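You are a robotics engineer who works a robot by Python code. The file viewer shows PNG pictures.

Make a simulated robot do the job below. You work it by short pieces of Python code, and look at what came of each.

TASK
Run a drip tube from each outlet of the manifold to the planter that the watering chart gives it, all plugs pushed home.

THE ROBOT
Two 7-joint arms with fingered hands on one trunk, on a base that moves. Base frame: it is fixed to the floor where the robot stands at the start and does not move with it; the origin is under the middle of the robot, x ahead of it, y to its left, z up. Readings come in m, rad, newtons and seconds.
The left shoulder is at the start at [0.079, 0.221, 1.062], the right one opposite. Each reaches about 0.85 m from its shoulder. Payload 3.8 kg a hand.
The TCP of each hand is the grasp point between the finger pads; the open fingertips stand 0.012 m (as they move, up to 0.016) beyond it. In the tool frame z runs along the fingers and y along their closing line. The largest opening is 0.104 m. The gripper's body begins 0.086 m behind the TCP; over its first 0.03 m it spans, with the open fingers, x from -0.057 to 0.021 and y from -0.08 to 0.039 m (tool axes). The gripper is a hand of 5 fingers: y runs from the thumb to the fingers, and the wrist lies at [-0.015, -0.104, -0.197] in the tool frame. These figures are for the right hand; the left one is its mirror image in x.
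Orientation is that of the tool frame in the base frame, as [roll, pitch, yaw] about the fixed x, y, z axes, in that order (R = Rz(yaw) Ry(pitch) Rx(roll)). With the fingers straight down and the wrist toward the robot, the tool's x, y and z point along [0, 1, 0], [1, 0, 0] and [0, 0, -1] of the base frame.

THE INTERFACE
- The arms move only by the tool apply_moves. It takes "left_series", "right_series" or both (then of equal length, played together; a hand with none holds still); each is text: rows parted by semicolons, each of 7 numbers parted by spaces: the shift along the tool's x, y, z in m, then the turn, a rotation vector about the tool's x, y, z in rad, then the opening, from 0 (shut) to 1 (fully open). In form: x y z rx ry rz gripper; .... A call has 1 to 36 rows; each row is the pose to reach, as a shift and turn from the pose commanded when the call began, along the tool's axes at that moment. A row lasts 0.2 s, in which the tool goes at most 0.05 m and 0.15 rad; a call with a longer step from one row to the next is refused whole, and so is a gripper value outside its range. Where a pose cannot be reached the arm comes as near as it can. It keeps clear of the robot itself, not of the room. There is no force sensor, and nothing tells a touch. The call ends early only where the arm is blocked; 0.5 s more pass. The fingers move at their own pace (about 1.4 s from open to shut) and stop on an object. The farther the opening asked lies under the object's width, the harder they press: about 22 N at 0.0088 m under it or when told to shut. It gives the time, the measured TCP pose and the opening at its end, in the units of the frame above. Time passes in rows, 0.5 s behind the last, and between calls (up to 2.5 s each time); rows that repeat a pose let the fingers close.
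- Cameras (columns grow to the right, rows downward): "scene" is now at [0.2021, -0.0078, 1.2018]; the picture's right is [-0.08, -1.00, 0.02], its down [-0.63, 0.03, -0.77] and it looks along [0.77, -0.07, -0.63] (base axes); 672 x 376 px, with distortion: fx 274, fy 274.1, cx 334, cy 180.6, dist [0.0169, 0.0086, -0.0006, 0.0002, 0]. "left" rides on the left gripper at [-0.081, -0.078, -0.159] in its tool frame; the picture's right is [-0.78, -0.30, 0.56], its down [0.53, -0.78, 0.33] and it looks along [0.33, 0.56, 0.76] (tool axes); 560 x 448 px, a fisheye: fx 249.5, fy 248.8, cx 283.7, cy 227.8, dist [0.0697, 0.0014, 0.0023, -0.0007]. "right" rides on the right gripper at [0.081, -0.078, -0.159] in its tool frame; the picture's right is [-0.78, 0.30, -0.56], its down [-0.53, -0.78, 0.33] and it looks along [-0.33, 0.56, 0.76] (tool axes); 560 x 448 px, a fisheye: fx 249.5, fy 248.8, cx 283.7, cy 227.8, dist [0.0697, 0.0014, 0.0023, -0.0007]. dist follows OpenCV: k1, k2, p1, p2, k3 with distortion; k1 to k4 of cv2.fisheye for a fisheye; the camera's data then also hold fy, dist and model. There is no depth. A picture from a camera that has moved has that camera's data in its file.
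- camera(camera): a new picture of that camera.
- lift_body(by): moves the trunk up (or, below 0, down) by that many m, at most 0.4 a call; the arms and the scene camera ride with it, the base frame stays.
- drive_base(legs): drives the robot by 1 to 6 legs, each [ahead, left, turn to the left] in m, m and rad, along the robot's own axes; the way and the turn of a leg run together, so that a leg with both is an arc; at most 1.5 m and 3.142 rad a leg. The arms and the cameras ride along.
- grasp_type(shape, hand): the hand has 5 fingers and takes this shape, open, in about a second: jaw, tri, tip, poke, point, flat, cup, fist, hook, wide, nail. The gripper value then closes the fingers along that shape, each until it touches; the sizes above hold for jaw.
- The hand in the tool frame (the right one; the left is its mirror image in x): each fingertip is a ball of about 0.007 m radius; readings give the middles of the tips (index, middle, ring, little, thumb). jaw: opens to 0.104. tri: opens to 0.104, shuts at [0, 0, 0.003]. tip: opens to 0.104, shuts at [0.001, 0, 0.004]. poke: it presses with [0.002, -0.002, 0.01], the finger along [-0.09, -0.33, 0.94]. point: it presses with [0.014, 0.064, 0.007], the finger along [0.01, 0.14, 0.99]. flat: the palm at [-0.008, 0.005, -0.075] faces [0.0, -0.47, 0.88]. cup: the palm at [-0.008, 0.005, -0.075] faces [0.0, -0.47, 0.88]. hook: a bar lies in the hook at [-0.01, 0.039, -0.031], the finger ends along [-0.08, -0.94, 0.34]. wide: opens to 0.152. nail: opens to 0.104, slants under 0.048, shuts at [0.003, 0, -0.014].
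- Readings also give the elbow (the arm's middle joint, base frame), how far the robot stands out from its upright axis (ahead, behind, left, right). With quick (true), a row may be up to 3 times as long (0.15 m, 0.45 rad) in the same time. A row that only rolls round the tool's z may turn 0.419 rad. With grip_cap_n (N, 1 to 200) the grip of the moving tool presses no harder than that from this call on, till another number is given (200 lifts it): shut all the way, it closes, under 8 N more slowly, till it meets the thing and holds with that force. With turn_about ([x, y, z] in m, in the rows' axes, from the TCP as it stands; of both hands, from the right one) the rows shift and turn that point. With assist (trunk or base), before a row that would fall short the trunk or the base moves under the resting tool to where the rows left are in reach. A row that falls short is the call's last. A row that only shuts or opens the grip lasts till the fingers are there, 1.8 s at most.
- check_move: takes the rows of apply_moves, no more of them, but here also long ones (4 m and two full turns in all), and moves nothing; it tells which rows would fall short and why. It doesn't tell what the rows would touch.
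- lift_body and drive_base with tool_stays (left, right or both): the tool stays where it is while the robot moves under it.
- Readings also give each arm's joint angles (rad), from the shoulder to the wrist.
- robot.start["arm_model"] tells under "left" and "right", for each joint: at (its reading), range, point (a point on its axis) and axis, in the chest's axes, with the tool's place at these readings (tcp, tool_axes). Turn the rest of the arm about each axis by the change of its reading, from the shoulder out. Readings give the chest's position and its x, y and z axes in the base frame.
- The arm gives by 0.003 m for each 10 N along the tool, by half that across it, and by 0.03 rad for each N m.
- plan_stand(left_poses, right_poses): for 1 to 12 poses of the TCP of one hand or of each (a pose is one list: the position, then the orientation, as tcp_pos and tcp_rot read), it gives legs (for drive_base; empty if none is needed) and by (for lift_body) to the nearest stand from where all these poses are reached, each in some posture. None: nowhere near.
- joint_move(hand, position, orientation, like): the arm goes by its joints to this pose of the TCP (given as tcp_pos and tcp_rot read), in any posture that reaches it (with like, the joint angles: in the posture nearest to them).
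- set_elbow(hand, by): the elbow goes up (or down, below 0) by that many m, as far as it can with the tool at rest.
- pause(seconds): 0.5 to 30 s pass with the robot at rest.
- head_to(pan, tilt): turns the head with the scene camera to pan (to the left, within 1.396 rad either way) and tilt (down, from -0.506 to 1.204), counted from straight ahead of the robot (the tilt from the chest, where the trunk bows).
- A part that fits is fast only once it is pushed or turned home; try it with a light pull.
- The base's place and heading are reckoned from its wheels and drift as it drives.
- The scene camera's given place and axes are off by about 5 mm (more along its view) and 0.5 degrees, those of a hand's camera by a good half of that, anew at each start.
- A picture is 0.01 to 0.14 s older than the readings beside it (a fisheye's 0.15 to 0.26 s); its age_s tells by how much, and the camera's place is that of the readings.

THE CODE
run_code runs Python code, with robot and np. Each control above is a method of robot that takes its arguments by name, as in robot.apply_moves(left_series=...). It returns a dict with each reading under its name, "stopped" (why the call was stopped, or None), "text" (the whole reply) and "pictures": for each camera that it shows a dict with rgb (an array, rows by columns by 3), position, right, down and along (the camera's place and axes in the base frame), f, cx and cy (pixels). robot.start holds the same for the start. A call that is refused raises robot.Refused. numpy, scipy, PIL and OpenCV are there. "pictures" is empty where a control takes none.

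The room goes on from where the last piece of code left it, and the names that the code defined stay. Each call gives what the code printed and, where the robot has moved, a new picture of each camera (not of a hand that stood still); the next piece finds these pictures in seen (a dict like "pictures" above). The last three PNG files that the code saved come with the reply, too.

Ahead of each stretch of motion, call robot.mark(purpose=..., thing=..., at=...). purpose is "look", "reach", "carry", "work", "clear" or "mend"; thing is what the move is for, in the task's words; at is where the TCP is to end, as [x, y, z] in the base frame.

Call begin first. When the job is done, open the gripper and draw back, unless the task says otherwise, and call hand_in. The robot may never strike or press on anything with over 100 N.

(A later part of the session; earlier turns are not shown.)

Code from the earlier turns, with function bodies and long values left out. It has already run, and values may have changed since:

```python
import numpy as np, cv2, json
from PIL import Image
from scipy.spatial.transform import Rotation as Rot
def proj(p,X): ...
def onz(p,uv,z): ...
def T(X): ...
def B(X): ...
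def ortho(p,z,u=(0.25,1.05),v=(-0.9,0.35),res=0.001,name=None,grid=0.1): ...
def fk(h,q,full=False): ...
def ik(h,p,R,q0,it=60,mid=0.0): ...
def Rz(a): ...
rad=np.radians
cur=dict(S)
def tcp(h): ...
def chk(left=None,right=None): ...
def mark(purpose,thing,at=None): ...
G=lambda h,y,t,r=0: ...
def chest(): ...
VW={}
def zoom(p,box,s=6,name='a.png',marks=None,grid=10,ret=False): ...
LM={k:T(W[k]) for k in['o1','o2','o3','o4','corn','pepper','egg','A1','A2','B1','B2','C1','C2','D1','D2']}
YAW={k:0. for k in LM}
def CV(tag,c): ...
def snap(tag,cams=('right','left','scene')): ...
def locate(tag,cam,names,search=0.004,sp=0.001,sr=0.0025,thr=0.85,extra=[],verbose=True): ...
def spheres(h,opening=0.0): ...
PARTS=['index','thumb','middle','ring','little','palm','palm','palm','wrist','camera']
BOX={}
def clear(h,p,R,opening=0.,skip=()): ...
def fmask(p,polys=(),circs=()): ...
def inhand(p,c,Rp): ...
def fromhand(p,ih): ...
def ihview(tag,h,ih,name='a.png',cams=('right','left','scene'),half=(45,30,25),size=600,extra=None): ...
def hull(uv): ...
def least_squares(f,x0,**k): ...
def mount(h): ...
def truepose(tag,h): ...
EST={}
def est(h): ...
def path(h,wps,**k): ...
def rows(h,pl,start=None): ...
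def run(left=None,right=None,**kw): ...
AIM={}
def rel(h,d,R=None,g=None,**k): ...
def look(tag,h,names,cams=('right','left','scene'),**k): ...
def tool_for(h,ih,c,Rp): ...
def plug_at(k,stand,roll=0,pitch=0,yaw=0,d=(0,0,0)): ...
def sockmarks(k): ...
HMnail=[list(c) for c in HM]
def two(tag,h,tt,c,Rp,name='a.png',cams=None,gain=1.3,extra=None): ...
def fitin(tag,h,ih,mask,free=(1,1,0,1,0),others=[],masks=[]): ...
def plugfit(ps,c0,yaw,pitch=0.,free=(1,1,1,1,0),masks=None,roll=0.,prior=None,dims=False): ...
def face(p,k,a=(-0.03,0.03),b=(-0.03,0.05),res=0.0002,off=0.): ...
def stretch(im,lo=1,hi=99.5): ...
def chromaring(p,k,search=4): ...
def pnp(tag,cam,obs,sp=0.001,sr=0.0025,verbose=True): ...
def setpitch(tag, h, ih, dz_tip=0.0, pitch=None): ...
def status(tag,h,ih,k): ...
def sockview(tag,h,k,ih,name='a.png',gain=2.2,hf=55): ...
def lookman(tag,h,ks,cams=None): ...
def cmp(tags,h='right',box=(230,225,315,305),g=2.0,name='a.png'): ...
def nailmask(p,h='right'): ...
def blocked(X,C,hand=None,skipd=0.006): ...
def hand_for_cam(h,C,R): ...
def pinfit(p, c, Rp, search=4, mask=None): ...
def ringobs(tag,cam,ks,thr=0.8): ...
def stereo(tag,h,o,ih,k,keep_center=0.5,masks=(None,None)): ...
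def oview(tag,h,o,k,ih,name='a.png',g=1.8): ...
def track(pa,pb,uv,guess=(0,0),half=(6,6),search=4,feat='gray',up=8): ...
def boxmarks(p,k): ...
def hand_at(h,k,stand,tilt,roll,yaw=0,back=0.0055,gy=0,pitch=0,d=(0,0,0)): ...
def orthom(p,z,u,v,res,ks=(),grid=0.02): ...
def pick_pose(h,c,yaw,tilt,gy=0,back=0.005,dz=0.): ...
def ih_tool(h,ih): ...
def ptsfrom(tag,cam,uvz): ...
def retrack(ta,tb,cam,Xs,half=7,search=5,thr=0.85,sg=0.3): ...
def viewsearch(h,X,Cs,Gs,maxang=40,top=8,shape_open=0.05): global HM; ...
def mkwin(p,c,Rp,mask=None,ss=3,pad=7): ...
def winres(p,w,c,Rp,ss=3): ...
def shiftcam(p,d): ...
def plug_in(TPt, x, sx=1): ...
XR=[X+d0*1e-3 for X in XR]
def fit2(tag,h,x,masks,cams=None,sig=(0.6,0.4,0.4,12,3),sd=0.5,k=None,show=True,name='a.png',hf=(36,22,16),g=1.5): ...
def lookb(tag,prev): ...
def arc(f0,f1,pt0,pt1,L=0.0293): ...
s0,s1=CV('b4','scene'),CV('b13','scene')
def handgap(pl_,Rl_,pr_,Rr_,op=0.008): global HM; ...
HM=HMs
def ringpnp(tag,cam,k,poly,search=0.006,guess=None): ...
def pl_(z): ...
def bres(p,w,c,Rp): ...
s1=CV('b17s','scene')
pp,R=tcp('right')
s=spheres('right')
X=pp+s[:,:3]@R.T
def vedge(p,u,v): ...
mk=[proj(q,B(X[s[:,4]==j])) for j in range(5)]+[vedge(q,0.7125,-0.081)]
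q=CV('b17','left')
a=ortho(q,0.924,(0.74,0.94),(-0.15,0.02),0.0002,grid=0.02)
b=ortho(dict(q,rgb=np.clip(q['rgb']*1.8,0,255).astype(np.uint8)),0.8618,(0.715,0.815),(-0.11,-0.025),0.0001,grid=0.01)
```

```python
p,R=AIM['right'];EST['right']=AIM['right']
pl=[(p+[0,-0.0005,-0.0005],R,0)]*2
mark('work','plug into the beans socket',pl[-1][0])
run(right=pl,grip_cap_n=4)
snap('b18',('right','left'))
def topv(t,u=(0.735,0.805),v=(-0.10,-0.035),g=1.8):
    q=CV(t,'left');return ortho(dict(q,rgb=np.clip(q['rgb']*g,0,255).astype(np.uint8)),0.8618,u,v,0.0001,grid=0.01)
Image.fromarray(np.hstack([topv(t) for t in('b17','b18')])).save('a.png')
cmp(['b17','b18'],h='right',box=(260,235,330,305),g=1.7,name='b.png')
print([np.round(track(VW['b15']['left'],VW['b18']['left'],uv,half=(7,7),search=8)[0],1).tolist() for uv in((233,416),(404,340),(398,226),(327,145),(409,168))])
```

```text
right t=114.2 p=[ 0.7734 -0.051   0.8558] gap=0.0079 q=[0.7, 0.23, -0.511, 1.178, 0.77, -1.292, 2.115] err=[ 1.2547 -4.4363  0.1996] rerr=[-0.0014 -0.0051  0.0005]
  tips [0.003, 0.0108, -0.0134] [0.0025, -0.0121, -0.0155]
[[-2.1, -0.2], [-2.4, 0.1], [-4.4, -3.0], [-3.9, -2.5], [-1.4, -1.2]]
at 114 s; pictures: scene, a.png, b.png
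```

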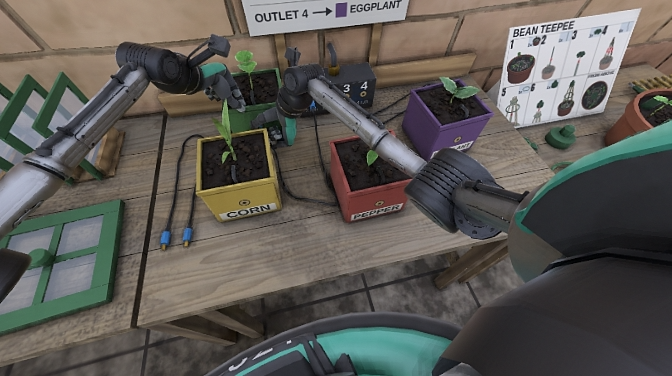

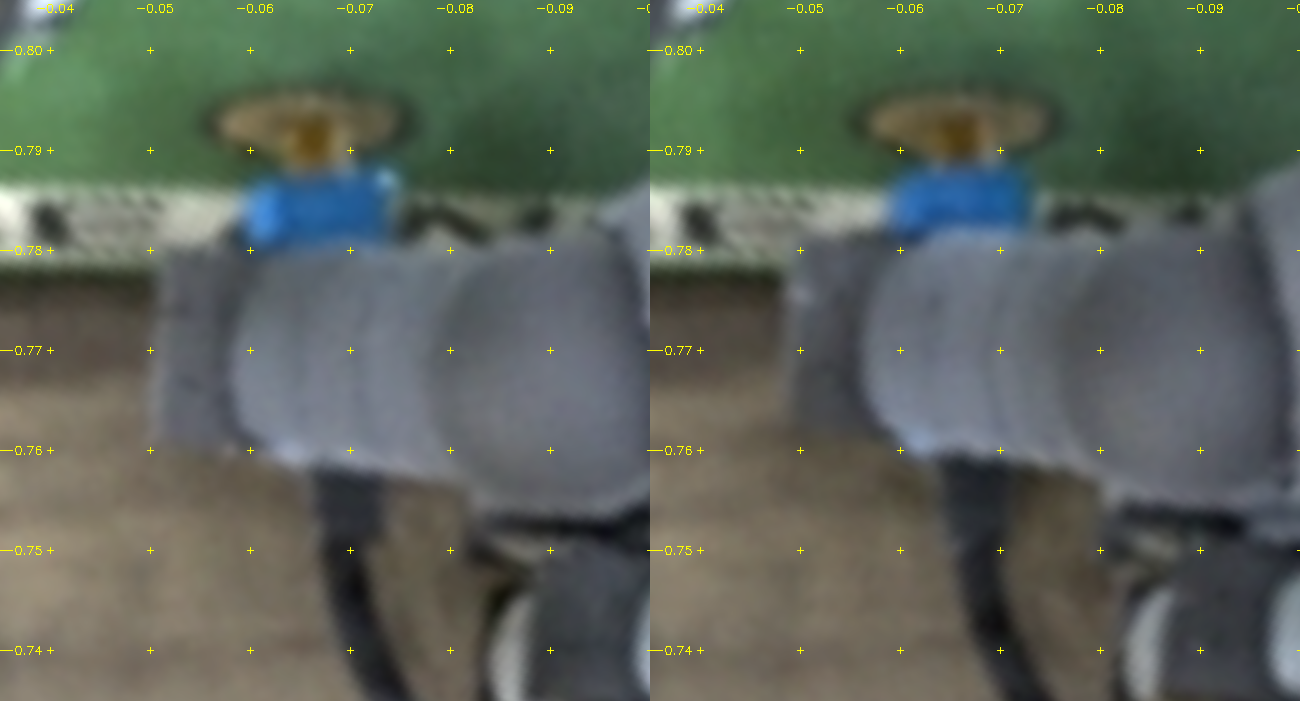

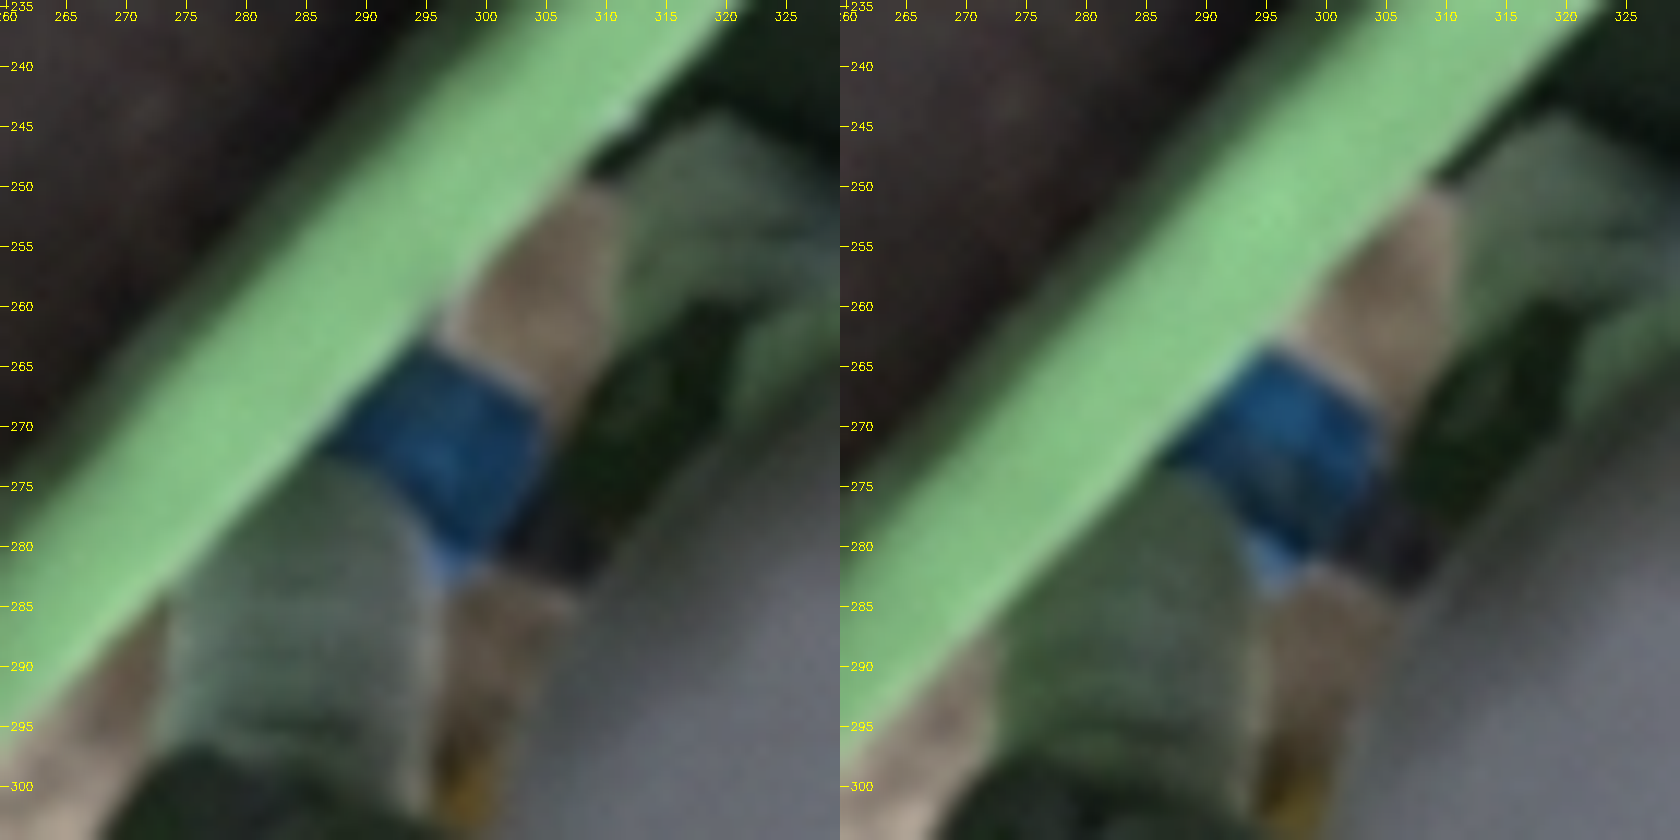

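```python
LM['beans']=np.array([0.7928,-0.0658,0.8618])
for k in('beans','beansrim','beansplant'): BOX[k]=(np.r_[LM['beans'][:2]+[0.068,0],BOX[k][0][2]],)+BOX[k][1:]
pp,R=tcp('right');a=R.T@[1,0,0];print('axis in tool',a,'psi',np.degrees(np.arcsin(a[1])))
XR2=[XR[2],XR[3]]+[LM['o1']-[0.03,0,0]]
pnp('b18','right',retrack('b9','b18','right',XR2,search=8,thr=0.7),sp=0.002,sr=0.005);p2,R2=truepose('b18','right');print(pp,p2)
ft=np.array(cur['right_fingertips'])[[0,4]].mean(0);print('pinch',(pp+R@ft-LM['beans'])*1000,(p2+R2@ft-LM['beans'])*1000)
def about(p,R,off,Rw): P=p+R@off;return P-Rw@R@off,Rw@R
for an in(0,-3,-6):
    Rw=Rot.from_rotvec(-R[:,2]*rad(an)).as_matrix();a,b=about(p2,R2,ft,Rw);print(an,(b.T@[1,0,0]).round(3),clear('right',a,b)[:2],clear('right',a+[0.008,0,0],b)[:2],handgap(*tcp('left'),a+[0.008,0,0],b,0))
```

```text
axis in tool [0.9844 0.1099 0.137 ] psi 6.3118900031172505
b18 right ex [-0.4134 -2.5959 -0.6059  1.1259  2.1376 -3.0081] res [[-0.0, 1.8], [0.2, -0.3], [-0.1, -0.2]]
[ 0.7734 -0.051   0.8558] [ 0.7721 -0.0523  0.8551]
pinch [-18.7876   2.068    1.4377] [-20.1198   0.7841   0.671 ]
0 [0.984 0.107 0.14 ] [(0.0058, 'corn', 'little'), (0.0068, 'beans', 'index')] [(-0.0012, 'beans', 'index'), (0.0039, 'beansrim', 'thumb')] (np.float64(0.0215), 'thumb', 'thumb')
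-3 [0.989 0.055 0.14 ] [(0.0046, 'corn', 'little'), (0.0083, 'beans', 'index')] [(0.0003, 'beans', 'index'), (0.0024, 'beansrim', 'thumb')] (np.float64(0.0208), 'thumb', 'thumb')
-6 [0.99  0.003 0.14 ] [(0.0035, 'corn', 'little'), (0.0089, 'beansrim', 'thumb')] [(0.0009, 'beansrim', 'thumb'), (0.0019, 'beans', 'index')] (np.float64(0.0201), 'thumb', 'thumb')
at 114 s; pictures: none, as the robot has not moved
```

```python
p,R=AIM['right'];EST['right']=AIM['right']
Rw=Rot.from_rotvec(-R[:,2]*rad(-5)).as_matrix();a,b=about(p,R,ft,Rw);a=a+[0,0.0003,-0.0005]
mark('work','plug into the beans socket',a+[0.011,0,0])
run(right=[(a,b,0)]*2)
snap('b19',('right','left'))
run(right=[(a+[d,0,0],b,0) for d in(0.001,0.004,0.007,0.009)],grip_cap_n=20)
snap('b20',('right','left'))
Image.fromarray(np.hstack([topv(t,v=(-0.095,-0.04)) for t in('b18','b19','b20')])).save('a.png')
cmp(['b18','b19','b20'],h='right',box=(260,235,330,305),g=1.7,name='b.png')
print([np.round(track(VW['b15']['left'],VW['b20']['left'],uv,half=(7,7),search=10)[0],1).tolist() for uv in((233,416),(404,340),(398,226),(327,145),(409,168))])
```

```text
right t=115.1 p=[ 0.7723 -0.0517  0.8541] gap=0.0085 q=[0.728, 0.209, -0.497, 1.127, 0.787, -1.333, 2.149] err=[ 0.2877 -5.4612 -1.2069] rerr=[-0.0035 -0.0079  0.0038]
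  tips [0.003, 0.0108, -0.0134] [0.0018, -0.0133, -0.0159]
right t=116.3 p=[ 0.7788 -0.0497  0.8552] gap=0.0076 q=[0.756, 0.194, -0.496, 1.079, 0.791, -1.33, 2.138] err=[-2.2061 -3.4838 -0.1069] rerr=[-0.0029 -0.0019 -0.0002]
  tips [0.003, 0.0108, -0.0134] [0.0013, -0.0109, -0.0172]
[[-2.8, -0.1], [-3.4, -0.4], [-4.6, -3.2], [-4.1, -2.5], [-1.6, -1.2]]
at 116 s; pictures: scene, right, a.png, b.png
```

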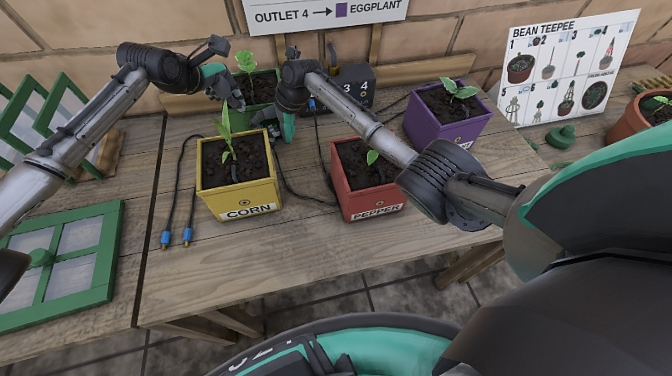

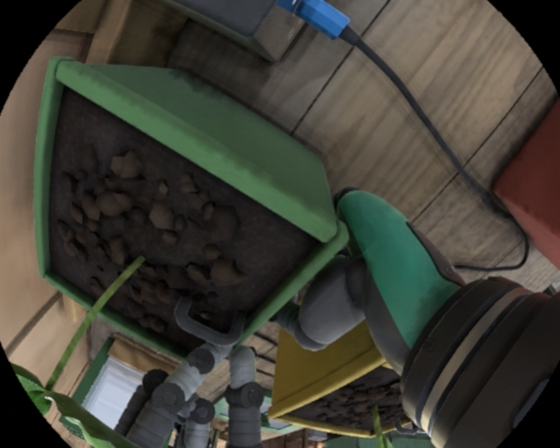

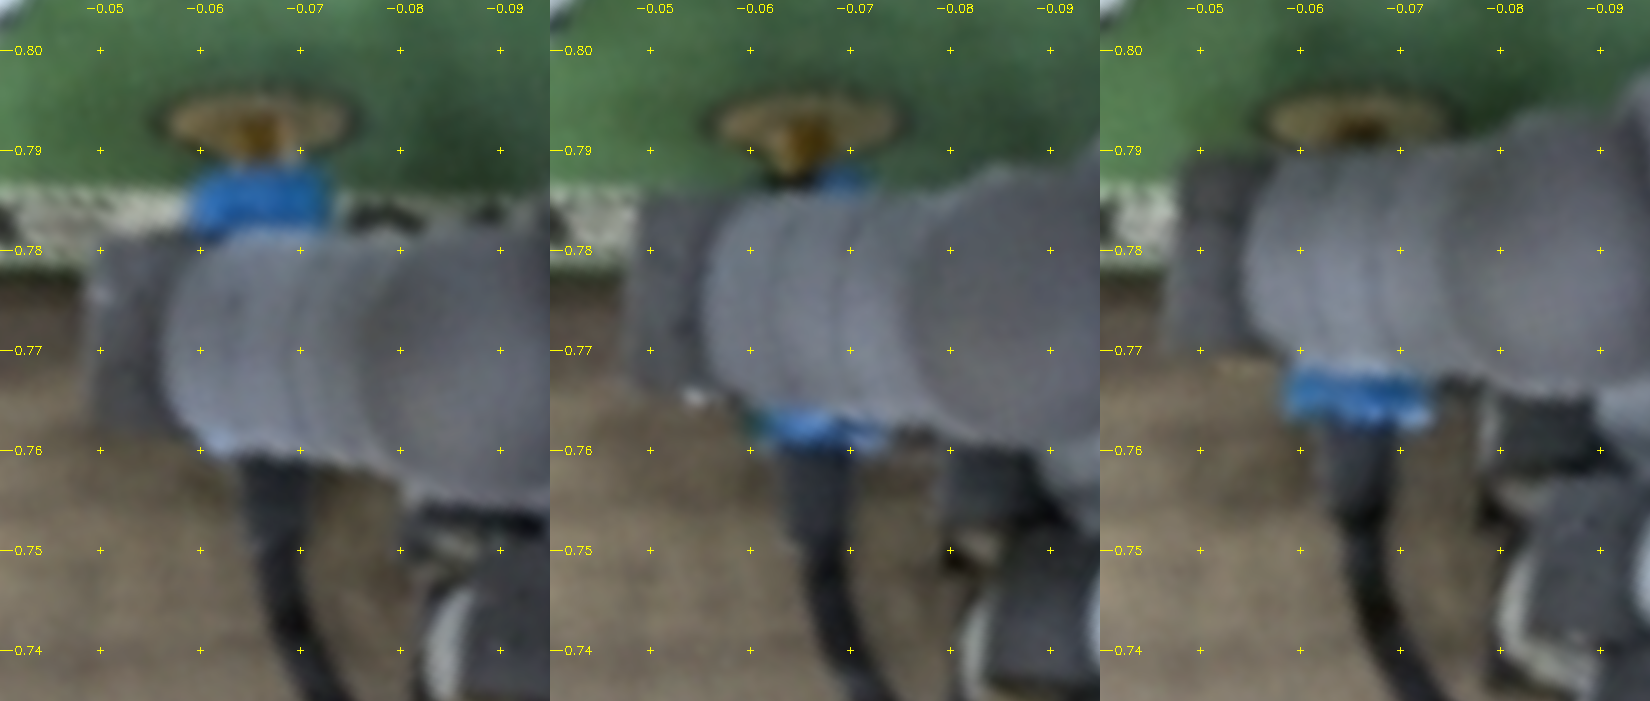

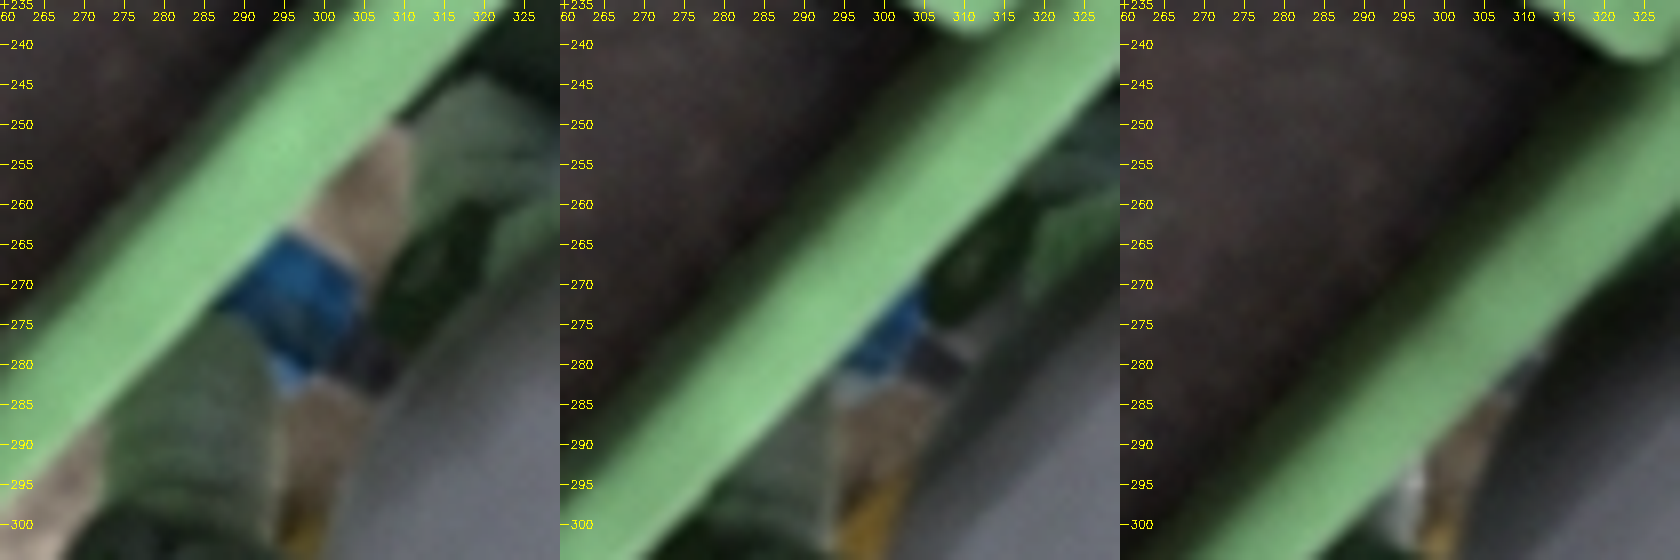

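```python
p,R=AIM['right'];EST['right']=AIM['right']
mark('work','plug into the beans socket',p+[0.006,0,0])
run(right=[(p+[d,-0.0005,0],R,0) for d in(0.0015,0.004,0.006)],grip_cap_n=32)
snap('b21',('right','left'))
Image.fromarray(np.hstack([topv(t,v=(-0.095,-0.04)) for t in('b19','b20','b21')])).save('a.png')
print([np.round(track(VW['b15']['left'],VW['b21']['left'],uv,half=(7,7),search=12)[0],1).tolist() for uv in((233,416),(404,340),(398,226),(327,145),(409,168))])
print(clear('right',*tcp('right'))[:3])
```

```text
right t=117.0 p=[ 0.7825 -0.0483  0.8544] gap=0.0077 q=[0.77, 0.185, -0.496, 1.047, 0.791, -1.323, 2.128] err=[-4.5619 -1.5627 -0.9069] rerr=[-0.0058 -0.0016 -0.0015]
  tips [0.0027, 0.0104, -0.0134] [-0.0005, -0.0109, -0.0169]
[[-2.9, -0.1], [-3.2, -0.4], [-12.0, -0.5], [-4.1, -2.4], [-1.6, -1.2]]
[(-0.0013, 'beans', 'index'), (-0.0013, 'beansrim', 'thumb'), (0.0131, 'corn', 'little')]
at 117 s; pictures: scene, a.png
```

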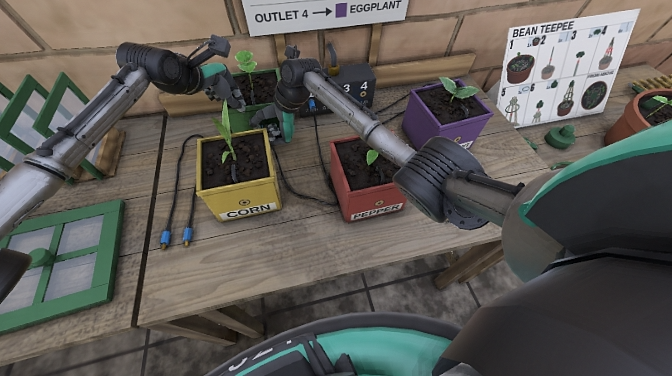

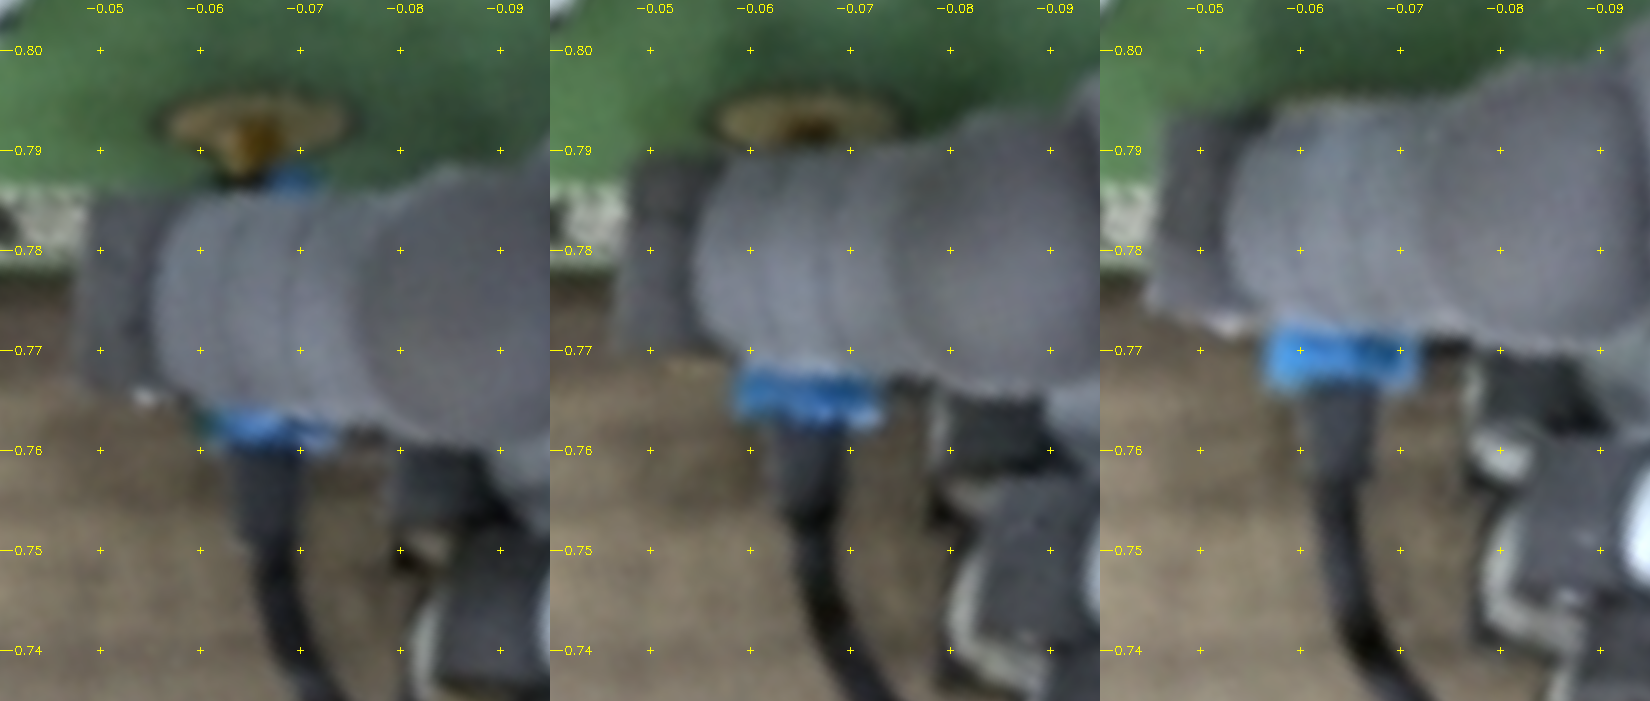

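```python
p,R=AIM['right'];EST['right']=AIM['right']
mark('work','plug into the beans socket',p+[0.0025,-0.001,0])
run(right=[(p+[0.001,-0.001,0],R,0),(p+[0.0025,-0.001,0],R,0)])
snap('b22',('right','left'))
Image.fromarray(np.hstack([topv(t,v=(-0.095,-0.04)) for t in('b21','b22')])).save('a.png')
print([np.round(track(VW['b21']['left'],VW['b22']['left'],uv,half=(6,6),search=4)[0],2).tolist() for uv in((233,416),(404,340),(323,143),(318,256),(294,319),(346,309),(326,300))])
print([np.round(track(VW['b21']['right'],VW['b22']['right'],uv,half=(6,6),search=6)[0],2).tolist() for uv in((330,245),(235,325))])
```

```text
right t=117.8 p=[ 0.7826 -0.0481  0.8554] gap=0.0076 q=[0.777, 0.183, -0.494, 1.035, 0.792, -1.323, 2.124] err=[-6.925  -0.3858  0.0931] rerr=[-0.0056  0.0004  0.0005]
  tips [0.0027, 0.0104, -0.0134] [-0.0011, -0.0109, -0.0164]
[[0.75, -0.88], [0.38, -0.5], [0.12, -0.12], [-0.38, -0.88], [0.12, -0.62], [-0.25, -1.0], [-0.38, -1.38]]
[[2.12, 1.12], [1.25, 4.75]]
at 118 s; pictures: scene, a.png
```

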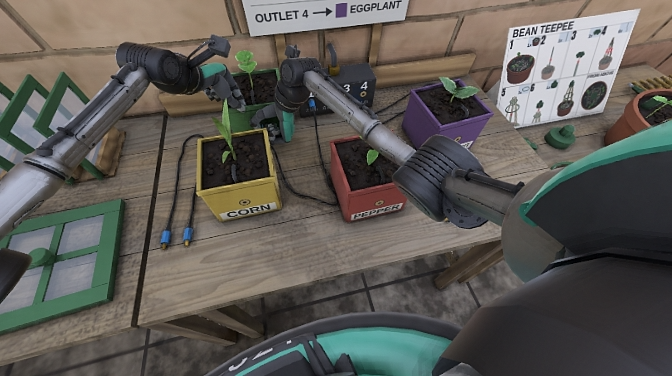

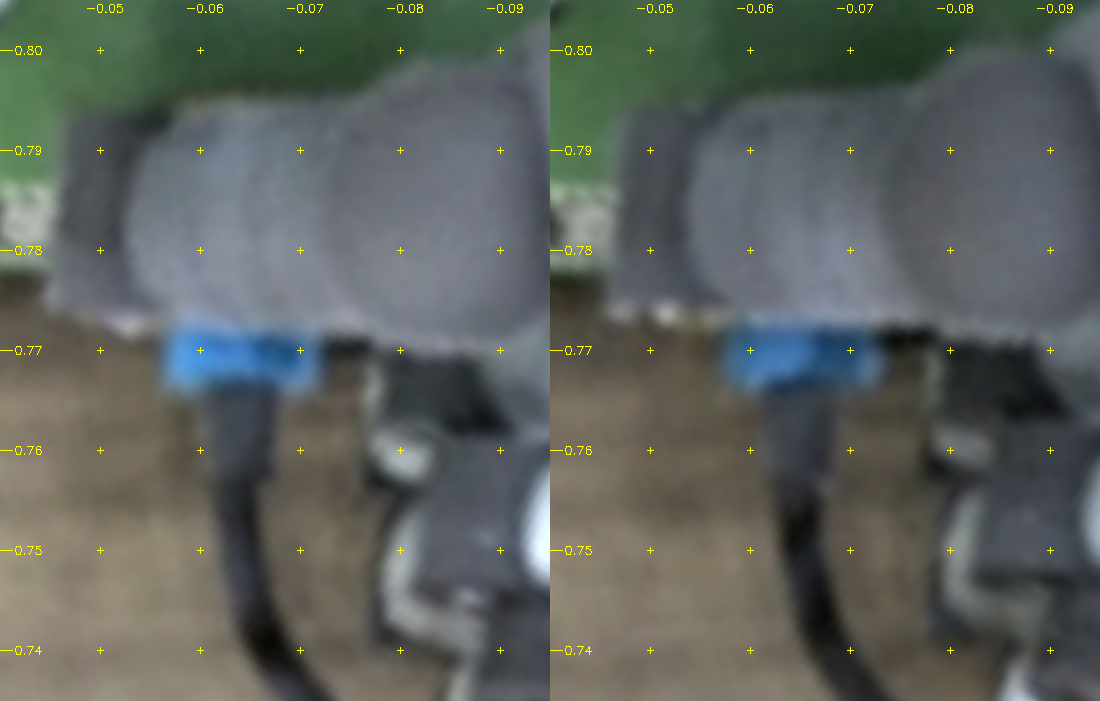

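```python
p,R=AIM['right'];EST['right']=AIM['right']
mark('work','plug in the beans socket',p+[-0.012,0,0])
run(right=[(p+[d,-0.0005,0],R,0) for d in(-0.003,-0.006)],grip_cap_n=20)
run(right=[(p+[d,-0.001,0],R,0) for d in(-0.0065,-0.009,-0.012,-0.014)],grip_cap_n=4)
snap('b23',('right','left'))
Image.fromarray(np.hstack([topv(t,v=(-0.095,-0.04)) for t in('b22','b23')])).save('a.png')
print([np.round(track(VW['b22']['left'],VW['b23']['left'],uv,half=(6,6),search=4)[0],2).tolist() for uv in((233,416),(404,340),(323,143),(318,256),(294,319),(347,312))])
```

```text
right t=118.5 p=[ 0.7825 -0.0508  0.8545] gap=0.0075 q=[0.761, 0.19, -0.492, 1.065, 0.789, -1.326, 2.133] err=[-1.0555 -2.6122 -0.8069] rerr=[-0.004  -0.0028 -0.0023]
  tips [0.0027, 0.0104, -0.0134] [-0.0004, -0.0113, -0.017]
right t=119.8 p=[ 0.7794 -0.0509  0.8565] gap=0.0070 q=[0.744, 0.201, -0.489, 1.101, 0.789, -1.335, 2.14] err=[ 3.8657 -2.2179  1.1931] rerr=[-0.0003 -0.0063  0.    ]
  tips [0.0036, 0.0105, -0.0113] [0.0017, -0.0129, -0.0159]
[[1.12, 2.62], [1.75, 2.0], [1.0, -0.12], [1.88, 1.0], [1.0, 0.75], [1.88, -0.12]]
at 120 s; pictures: scene, right, a.png
```

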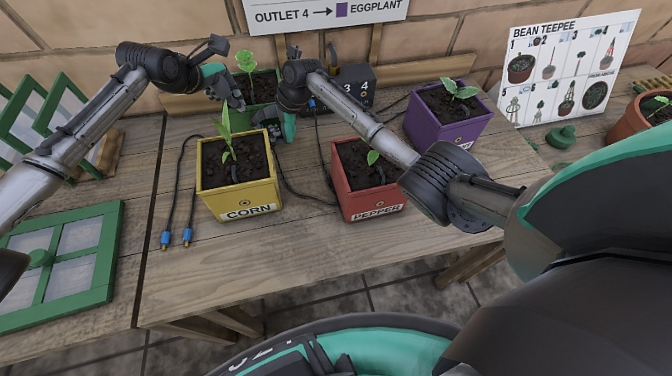

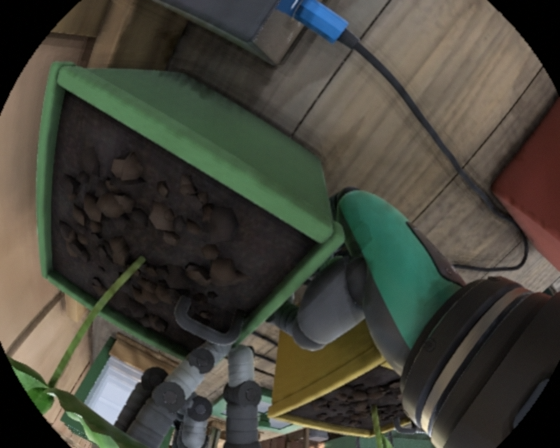

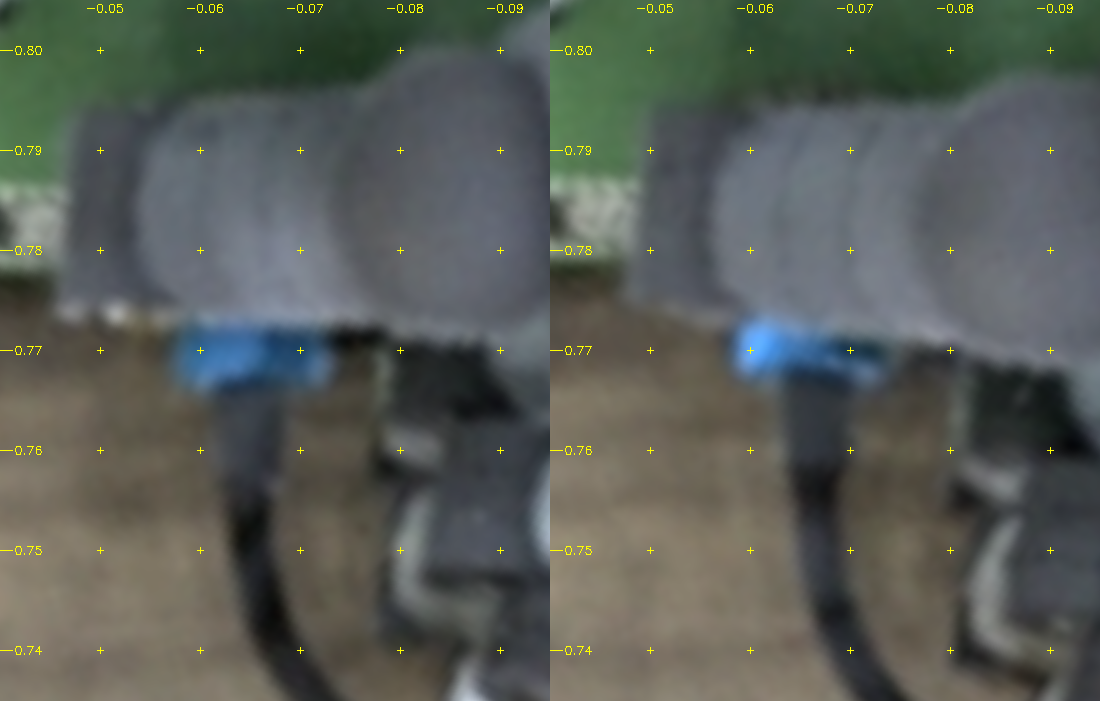

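```python
def sph_world(h,p,R,model,op=0.):
    global HM
    HMs=HM;HM=model;s=spheres(h,op);HM=HMs;return p+s[:,:3]@R.T,s[:,3],s[:,4].astype(int)
def armcaps(h,p,R,q0=None):
    pc,Rc=chest();q,e=ik(h,Rc.T@(p-pc),Rc.T@R,np.array(cur[h+'_joint angles'] if q0 is None else q0),60);pts=fk(h,q,True)[2];el,wr=Rc@pts[3]+pc,Rc@pts[5]+pc
    return np.linspace(el,wr,14),np.r_[[0.06]*3,[0.03]*10,0.045],q,e
def body(h,p,R,model=None,op=0.,q0=None):
    X,r,j=sph_world(h,p,R,model or HMnail,op);A,ra,q,e=armcaps(h,p,R,q0);return np.r_[X,A],np.r_[r,ra],np.r_[j,[10]*len(ra)],q,e
PARTS=PARTS[:10]+['arm']
def boxclear(X,r,j,skip=()):
    out=[]
    for k,(c,e,y) in BOX.items():
        if k in skip: continue
        q=np.abs((X-c)@Rz(y))-e;d=np.linalg.norm(np.maximum(q,0),axis=1)+np.minimum(q.max(1),0)-r;i=d.argmin();out.append((round(float(d[i]),4),k,PARTS[j[i]]))
    return min(out)
def segclear(a,b,X,r):
    d=b-a;L=np.linalg.norm(d);d=d/L;t=np.clip((X-a)@d,0,L);return (np.linalg.norm(X-a-t[:,None]*d,axis=1)-r).min()
def vsearch(h,k,others,Cs,Gs,maxang=42,top=6,ref=None,model=None):
    pc,Rc=chest();q0=np.array(cur[h+'_joint angles']);sh=Rc@fk(h,q0,True)[2][1]+pc;p0,R0=ref or est(h);out=[];sx=-1 if h=='right' else 1;S=LM[k]-Rz(YAW[k])[:,0]*0.006
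    oh='left' if h=='right' else 'right';OB=[body(oh,p,R) for p,R in others];Co=others[0][0]+others[0][1]@[0.081*sx,-0.078,-0.159];do=(S-Co)/np.linalg.norm(S-Co)
    for C in Cs:
        C=np.array(C);d=(S-C)/np.linalg.norm(S-C);vis=min(segclear(S,C,OB[0][0],OB[0][1]),blocked(S,C)[0]+0.003)
        if vis<0.003: continue
        st=np.degrees(np.arccos(np.clip((d[1:]@do[1:])/np.linalg.norm(d[1:])/np.linalg.norm(do[1:]),-1,1)));cand=[]
        for g in Gs:
            R=G(h,*g);ang=np.degrees(np.arccos(min(1,d@(R@[0.33*sx,0.56,0.76])/1.0)));p=hand_for_cam(h,C,R);sw=np.linalg.norm(p+R@[0.015*sx,-0.104,-0.197]-sh)
            if ang>maxang or not 0.29<sw<0.595: continue
            X,r,j=sph_world(h,p,R,model or HMnail,0.007)
            if boxclear(X,r,j)[0]<0.02 or segclear(S,C,X[j!=9],r[j!=9])<0.012: continue
            if min((np.linalg.norm(X[:,None]-o[0][None],axis=2)-r[:,None]-o[1]).min() for o in OB)<0.035: continue
            cand.append((np.linalg.norm(p-p0)/0.4+0.6*np.linalg.norm(Rot.from_matrix(R@R0.T).as_rotvec())+ang/80+np.linalg.norm(S-C)/0.2+1.5/np.sin(rad(max(st,5))),g,ang,p,R))
        for cost,g,ang,p,R in sorted(cand,key=lambda x:x[0])[:3]:
            X,r,j,q,e=body(h,p,R,model);bc=boxclear(X,r,j);gap=min((np.linalg.norm(X[:,None]-o[0][None],axis=2)-r[:,None]-o[1]).min() for o in OB)
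            if e<0.002 and bc[0]>0.012 and gap>0.025: out.append((round(cost,2),np.round(C,3).tolist(),g,'ang %d st %d vis %.3f gap %.3f'%(ang,st,vis,gap),bc,np.round(p,3).tolist(),np.round(q,1).tolist()));break
    for o in sorted(out)[:top]: print(o)
for roll in(0,-15,-30):
    ps=[hand_at('left','corn',s,22,roll,d=d) for s,d in((0.004,(0,0,0)),(-0.012,(0,0,0)),(0.04,(0,0.02,0.02)))];X,r,j,q,e=body('left',*ps[1]);print('roll',roll,np.round(q,2),round(e,4),boxclear(X,r,j))
    vsearch('right','corn',ps,[(u,v,z) for u in(0.48,0.51,0.54) for v in(-0.16,-0.2,-0.25) for z in(0.96,1.0,1.05)],[(y,t,r_) for y in(-30,0,30,60,90) for t in(-15,0,15,30,45) for r_ in(0,20,40,60)],top=3)
```

```text
roll 0 [ 0.31 -0.01 -0.94  1.7  -0.57 -2.01  2.22] 0.0023 (0.0126, 'corn', 'index')
roll -15 [ 0.41  0.18 -0.98  1.85 -0.13 -1.96  2.45] 0.0 (0.0119, 'cornplant', 'camera')
(np.float64(6.13), [0.54, -0.16, 1.05], (60, 30, 60), 'ang 32 st 27 vis 0.012 gap 0.045', (0.0382, 'pepperrim', 'palm'), [0.445, -0.094, 0.893], [-0.0, 0.7, -0.4, 2.3, 0.9, -1.4, 1.9])
roll -30 [ 0.37  0.29 -0.88  1.95  0.11 -1.79  2.51] 0.0 (0.0104, 'cornplant', 'camera')
(np.float64(4.27), [0.54, -0.16, 1.0], (0, 0, 60), 'ang 36 st 51 vis 0.012 gap 0.040', (0.0244, 'table', 'index'), [0.459, -0.061, 0.853], [-0.0, 0.5, -0.6, 2.3, 0.6, -1.5, 2.6])
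(np.float64(4.5), [0.48, -0.2, 1.0], (-30, 0, 60), 'ang 35 st 58 vis 0.008 gap 0.048', (0.0244, 'table', 'index'), [0.459, -0.074, 0.853], [-0.3, 0.4, -0.6, 2.4, 0.2, -1.5, 3.0])
(np.float64(4.7), [0.54, -0.2, 1.05], (60, 45, 60), 'ang 24 st 49 vis 0.012 gap 0.065', (0.022, 'pepperrim', 'palm'), [0.474, -0.098, 0.898], [-0.2, 0.7, -0.3, 2.4, 0.9, -1.2, 2.0])
at 120 s; pictures: none, as the robot has not moved
```

```python
import time;t0=time.time()
for roll in(-15,-28):
    ps=[hand_at('left','corn',s,24,roll,d=d) for s,d in((0.004,(0,0,0)),(-0.012,(0,0,0)),(0.04,(0,0.02,0.02)))];print('roll',roll)
    vsearch('right','corn',ps,[(u,v,z) for u in(0.49,0.535) for v,z in((-0.25,1.03),(-0.25,1.1),(-0.3,1.02),(-0.3,1.1),(-0.35,1.06))],[(y,t,r_) for y in(0,30,60,90,120) for t in(0,20,40,60,80) for r_ in(0,25,50,75)],maxang=48,top=5)
print(time.time()-t0)
```

```text
roll -15
(np.float64(5.18), [0.49, -0.25, 1.03], (90, 80, 50), 'ang 18 st 44 vis 0.013 gap 0.059', (0.0234, 'pepperrim', 'palm'), [0.458, -0.107, 0.901], [-0.5, 0.8, -0.2, 2.3, 1.1, -0.6, 1.6])
(np.float64(5.6), [0.49, -0.3, 1.02], (90, 60, 50), 'ang 38 st 50 vis 0.012 gap 0.157', (0.0226, 'pepper', 'index'), [0.426, -0.203, 0.864], [-0.8, 1.0, 0.1, 2.3, 1.4, -0.8, 1.1])
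(np.float64(6.23), [0.49, -0.35, 1.06], (120, 80, 50), 'ang 36 st 49 vis 0.012 gap 0.164', (0.041, 'pepperrim', 'palm'), [0.391, -0.243, 0.931], [-0.8, 0.8, 0.4, 2.2, 1.8, -1.3, 0.7])
(np.float64(6.29), [0.535, -0.25, 1.1], (120, 80, 50), 'ang 26 st 34 vis 0.012 gap 0.051', (0.0215, 'pepperrim', 'ring'), [0.436, -0.143, 0.971], [-0.3, 0.8, -0.0, 2.3, 1.6, -1.3, 1.1])
(np.float64(6.46), [0.535, -0.3, 1.1], (120, 80, 75), 'ang 45 st 40 vis 0.012 gap 0.116', (0.0634, 'pepperrim', 'index'), [0.391, -0.218, 0.997], [-0.5, 0.8, 0.3, 2.3, 1.8, -1.7, 1.4])
roll -28
(np.float64(4.82), [0.49, -0.25, 1.03], (90, 80, 50), 'ang 18 st 57 vis 0.013 gap 0.082', (0.0234, 'pepperrim', 'palm'), [0.458, -0.107, 0.901], [-0.5, 0.8, -0.2, 2.3, 1.1, -0.6, 1.6])
(np.float64(5.34), [0.49, -0.3, 1.02], (90, 60, 50), 'ang 38 st 63 vis 0.012 gap 0.178', (0.0226, 'pepper', 'index'), [0.426, -0.203, 0.864], [-0.8, 1.0, 0.1, 2.3, 1.4, -0.8, 1.1])
(np.float64(5.68), [0.535, -0.25, 1.1], (120, 80, 50), 'ang 26 st 47 vis 0.012 gap 0.090', (0.0215, 'pepperrim', 'ring'), [0.436, -0.143, 0.971], [-0.3, 0.8, -0.0, 2.3, 1.6, -1.3, 1.1])
(np.float64(5.76), [0.49, -0.25, 1.1], (120, 80, 25), 'ang 18 st 47 vis 0.012 gap 0.056', (0.0222, 'pepperrim', 'palm'), [0.441, -0.114, 0.97], [-0.4, 0.8, -0.1, 2.3, 1.7, -0.9, 0.6])
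(np.float64(5.94), [0.49, -0.35, 1.06], (120, 80, 50), 'ang 36 st 62 vis 0.012 gap 0.203', (0.041, 'pepperrim', 'palm'), [0.391, -0.243, 0.931], [-0.8, 0.8, 0.4, 2.2, 1.8, -1.3, 0.7])
2.603886365890503
at 120 s; pictures: none, as the robot has not moved
```

```python
ps=[hand_at('left','corn',s,24,-22,d=d) for s,d in((0.004,(0,0,0)),(-0.012,(0,0,0)),(0.04,(0,0.02,0.02)))]
def Rzx(z,x):
    z=np.array(z,float)/np.linalg.norm(z);x=np.array(x,float);x=x-z*(x@z);x/=np.linalg.norm(x);return np.c_[x,np.cross(z,x),z]
vsearch('right','corn',ps,[(u,v,z) for u in(0.49,0.51) for v,z in((-0.25,1.03),(-0.27,1.05),(-0.28,1.03))],[(y,t,r_) for y in(70,85,100) for t in(50,60,70,80) for r_ in(30,40,50,60)],maxang=45,top=6)
RV=G('right',85,70,45);pV=hand_for_cam('right',[0.495,-0.27,1.045],RV);print(pV,RV)
EST.pop('right',None);p,R=est('right')
def checkbody(h,pl,op=0.007,skip=('table',),other=None,model=None,every=1):
    q=np.array(cur[h+'_joint angles'])
    for i,(p,R,g) in enumerate(pl):
        X,r,j,q,e=body(h,p,R,model,op,q)
        if i%every==0 or i==len(pl)-1: print(i+1,np.round(p,3),np.round(q,2),'e%.3f'%e,boxclear(X,r,j,skip),'' if other is None else round((np.linalg.norm(X[:,None]-other[0][None],axis=2)-r[:,None]-other[1]).min(),3))
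plR=path('right',[(p+[-0.006,-0.025,0.014],R,0.22),(np.array([0.755,-0.115,0.90]),G('right',8,10,55),0.22),(np.array([0.70,-0.135,0.965]),G('right',15,20,40),0.22),(np.array([0.56,-0.13,0.975]),G('right',50,45,40),0.22),(pV+[0.02,0,0.03],G('right',80,66,44),0.22),(pV,RV,0.22)],vmax=0.045,wmax=0.135)
checkbody('right',plR);chk(right=plR)
```

```text
(np.float64(4.8), [0.51, -0.25, 1.03], (85, 80, 60), 'ang 18 st 51 vis 0.012 gap 0.058', (0.0214, 'pepperrim', 'palm'), [0.469, -0.103, 0.909], [-0.5, 0.7, -0.2, 2.3, 1.0, -0.8, 1.8])
(np.float64(4.86), [0.49, -0.25, 1.03], (85, 80, 50), 'ang 15 st 51 vis 0.013 gap 0.065', (0.02, 'pepperrim', 'palm'), [0.47, -0.105, 0.901], [-0.5, 0.8, -0.3, 2.3, 0.9, -0.5, 1.7])
(np.float64(5.19), [0.51, -0.28, 1.03], (100, 80, 60), 'ang 28 st 54 vis 0.012 gap 0.109', (0.02, 'pepperplant', 'camera'), [0.432, -0.149, 0.909], [-0.6, 0.8, 0.0, 2.3, 1.5, -0.9, 1.3])
(np.float64(5.22), [0.49, -0.28, 1.03], (100, 80, 50), 'ang 25 st 54 vis 0.013 gap 0.112', (0.0214, 'pepperrim', 'palm'), [0.434, -0.145, 0.901], [-0.7, 0.9, -0.0, 2.3, 1.5, -0.7, 1.1])
(np.float64(5.28), [0.51, -0.27, 1.05], (100, 80, 60), 'ang 26 st 50 vis 0.012 gap 0.089', (0.0215, 'pepperrim', 'palm'), [0.432, -0.139, 0.929], [-0.6, 0.8, 0.0, 2.4, 1.4, -1.0, 1.4])
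(np.float64(5.32), [0.49, -0.27, 1.05], (100, 80, 50), 'ang 23 st 50 vis 0.012 gap 0.095', (0.0205, 'pepperrim', 'palm'), [0.434, -0.135, 0.921], [-0.6, 0.9, -0.0, 2.4, 1.4, -0.8, 1.2])
[ 0.4686 -0.1455  0.8976] [[ 0.6917  0.7044 -0.159 ]
 [ 0.2828 -0.0616  0.9572]
 [ 0.6645 -0.7071 -0.2418]]
1 [ 0.777 -0.059  0.862] [ 0.73  0.23 -0.48  1.14  0.79 -1.36  2.14] e0.000 (0.001, 'pepperplant', 'arm') 
2 [ 0.767 -0.084  0.879] [ 0.71  0.29 -0.48  1.26  0.8  -1.45  2.15] e0.000 (0.0083, 'pepperplant', 'arm') 
3 [ 0.752 -0.108  0.902] [ 0.69  0.37 -0.49  1.41  0.79 -1.56  2.18] e0.000 (0.0193, 'pepperplant', 'arm') 
4 [ 0.731 -0.122  0.927] [ 0.67  0.43 -0.51  1.6   0.74 -1.66  2.25] e0.000 (0.033, 'pepperrim', 'little') 
5 [ 0.705 -0.13   0.951] [ 0.64  0.49 -0.53  1.79  0.69 -1.74  2.31] e0.000 (0.0403, 'pepperplant', 'little') 
6 [ 0.673 -0.133  0.965] [ 0.56  0.56 -0.52  1.98  0.67 -1.74  2.34] e0.000 (0.0237, 'pepperplant', 'little') 
7 [ 0.637 -0.133  0.969] [ 0.43  0.64 -0.49  2.16  0.67 -1.66  2.32] e0.000 (0.0194, 'pepperplant', 'little') 
8 [ 0.6   -0.132  0.972] [ 0.28  0.73 -0.44  2.32  0.66 -1.54  2.3 ] e0.000 (0.0159, 'pepperplant', 'little') 
9 [ 0.566 -0.132  0.97 ] [ 0.1   0.83 -0.37  2.43  0.66 -1.37  2.25] e0.000 (0.0129, 'pepperplant', 'little') 
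10 [ 0.539 -0.135  0.96 ] [-0.12  0.93 -0.28  2.48  0.7  -1.14  2.18] e0.000 (0.0113, 'pepperplant', 'palm') 
11 [ 0.516 -0.14   0.945] [-0.33  1.01 -0.18  2.48  0.79 -0.88  2.05] e0.000 (-0.0007, 'pepperrim', 'ring') 
12 [ 0.493 -0.143  0.926] [-0.49  1.09 -0.14  2.43  0.9  -0.64  1.89] e0.000 (-0.0158, 'pepperrim', 'middle') 
13 [ 0.475 -0.145  0.905] [-0.54  1.14 -0.19  2.37  1.01 -0.48  1.74] e0.000 (-0.0117, 'pepperrim', 'palm') 
14 [ 0.469 -0.146  0.898] [-0.54  1.16 -0.22  2.35  1.06 -0.42  1.68] e0.000 (-0.005, 'pepper', 'palm') 
every row is in reach
right fingertips at the last pose, as now bent (base frame): [[0.5, -0.061, 0.894], [0.499, -0.108, 0.907], [0.49, -0.121, 0.899], [0.483, -0.132, 0.893], [0.484, -0.067, 0.911]]
at 120 s; pictures: scene
```

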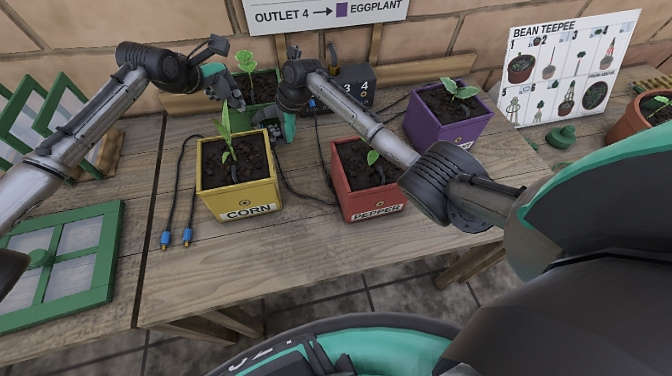

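```python
RV=G('right',103,80,52);pV=hand_for_cam('right',[0.50,-0.26,1.07],RV);print(pV)
vsearch('right','corn',ps,[(0.50,-0.26,1.07)],[(103,80,52)],maxang=45)
p,R=est('right')
plR=path('right',[(p+[-0.006,-0.025,0.014],R,0.22),(np.array([0.755,-0.115,0.90]),G('right',8,10,55),0.22),(np.array([0.70,-0.128,0.975]),G('right',20,22,45),0.22),(np.array([0.57,-0.115,1.0]),G('right',60,50,45),0.22),(pV+[0.025,0.005,0.025],G('right',95,74,50),0.22),(pV,RV,0.22)],vmax=0.045,wmax=0.135)
checkbody('right',plR);chk(right=plR)
# plugs of tube A from the scene camera and the right camera's earlier pictures
PLUG={}
for k in('A1','A2'):
    f=plugfit([s1],LM[k],rad(178),free=(1,1,0,1,0));PLUG[k]=(f[0],f[1]);print(k,f[0],np.degrees(f[1]))
f=plugfit([CV('b0','right')],LM['A1'],rad(178),free=(1,1,0,1,0));print(f[0],np.degrees(f[1]))
pA,RA=pick_pose('left',*PLUG['A2'],22,0,0.0055,0.0);X,r,j,q,e=body('left',pA,RA,op=0.007);print(pA,np.round(q,2),e,boxclear(X,r,j,('table',)))
```

```text
[ 0.4323 -0.1294  0.9424]
1 [ 0.777 -0.06   0.862] [ 0.73  0.23 -0.48  1.14  0.8  -1.36  2.14] e0.000 (0.0011, 'pepperplant', 'arm') 
2 [ 0.767 -0.084  0.879] [ 0.71  0.29 -0.48  1.26  0.8  -1.45  2.15] e0.000 (0.0085, 'pepperplant', 'arm') 
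3 [ 0.751 -0.108  0.905] [ 0.69  0.37 -0.48  1.42  0.8  -1.56  2.17] e0.000 (0.0204, 'pepperplant', 'arm') 
4 [ 0.728 -0.12   0.935] [ 0.66  0.44 -0.49  1.62  0.77 -1.65  2.22] e0.000 (0.0358, 'pepperrim', 'little') 
5 [ 0.702 -0.125  0.963] [ 0.62  0.5  -0.49  1.81  0.75 -1.7   2.26] e0.000 (0.0407, 'pepperplant', 'palm') 
6 [ 0.671 -0.125  0.979] [ 0.53  0.56 -0.46  1.99  0.76 -1.69  2.25] e0.000 (0.0266, 'pepperplant', 'little') 
7 [ 0.637 -0.122  0.987] [ 0.41  0.63 -0.41  2.14  0.79 -1.61  2.21] e0.000 (0.0245, 'pepperplant', 'palm') 
8 [ 0.603 -0.119  0.993] [ 0.28  0.69 -0.35  2.28  0.82 -1.5   2.16] e0.000 (0.0232, 'pepperplant', 'palm') 
9 [ 0.568 -0.117  0.995] [ 0.12  0.75 -0.27  2.38  0.87 -1.37  2.08] e0.000 (0.0198, 'pepperplant', 'palm') 
10 [ 0.534 -0.118  0.989] [-0.08  0.81 -0.18  2.44  0.96 -1.21  1.96] e0.000 (0.0205, 'pepperplant', 'palm') 
11 [ 0.499 -0.121  0.979] [-0.28  0.84 -0.08  2.46  1.09 -1.06  1.79] e0.000 (0.0254, 'pepperrim', 'little') 
12 [ 0.466 -0.124  0.965] [-0.45  0.86 -0.02  2.45  1.25 -0.94  1.57] e0.000 (0.0211, 'pepperrim', 'ring') 
13 [ 0.441 -0.128  0.949] [-0.56  0.86 -0.    2.41  1.38 -0.89  1.37] e0.000 (0.0239, 'pepperrim', 'palm') 
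14 [ 0.432 -0.129  0.942] [-0.58  0.85 -0.01  2.39  1.43 -0.88  1.3 ] e0.000 (0.0253, 'pepperrim', 'palm') 
every row is in reach
right fingertips at the last pose, as now bent (base frame): [[0.462, -0.05, 0.936], [0.471, -0.096, 0.945], [0.463, -0.111, 0.937], [0.458, -0.122, 0.932], [0.45, -0.06, 0.955]]
A1 [0.5633 0.1587 0.8087] 175.9643089158428
A2 [0.5607 0.1155 0.8085] 176.44258893539666
[0.5633 0.1594 0.8087] 176.61273698894783
[0.5627 0.1142 0.7942] [ 0.9   0.46 -1.06  0.97  1.67 -1.57 -1.35] 4.370838134553445e-06 (0.0128, 'corn', 'index')
at 120 s; pictures: scene
```

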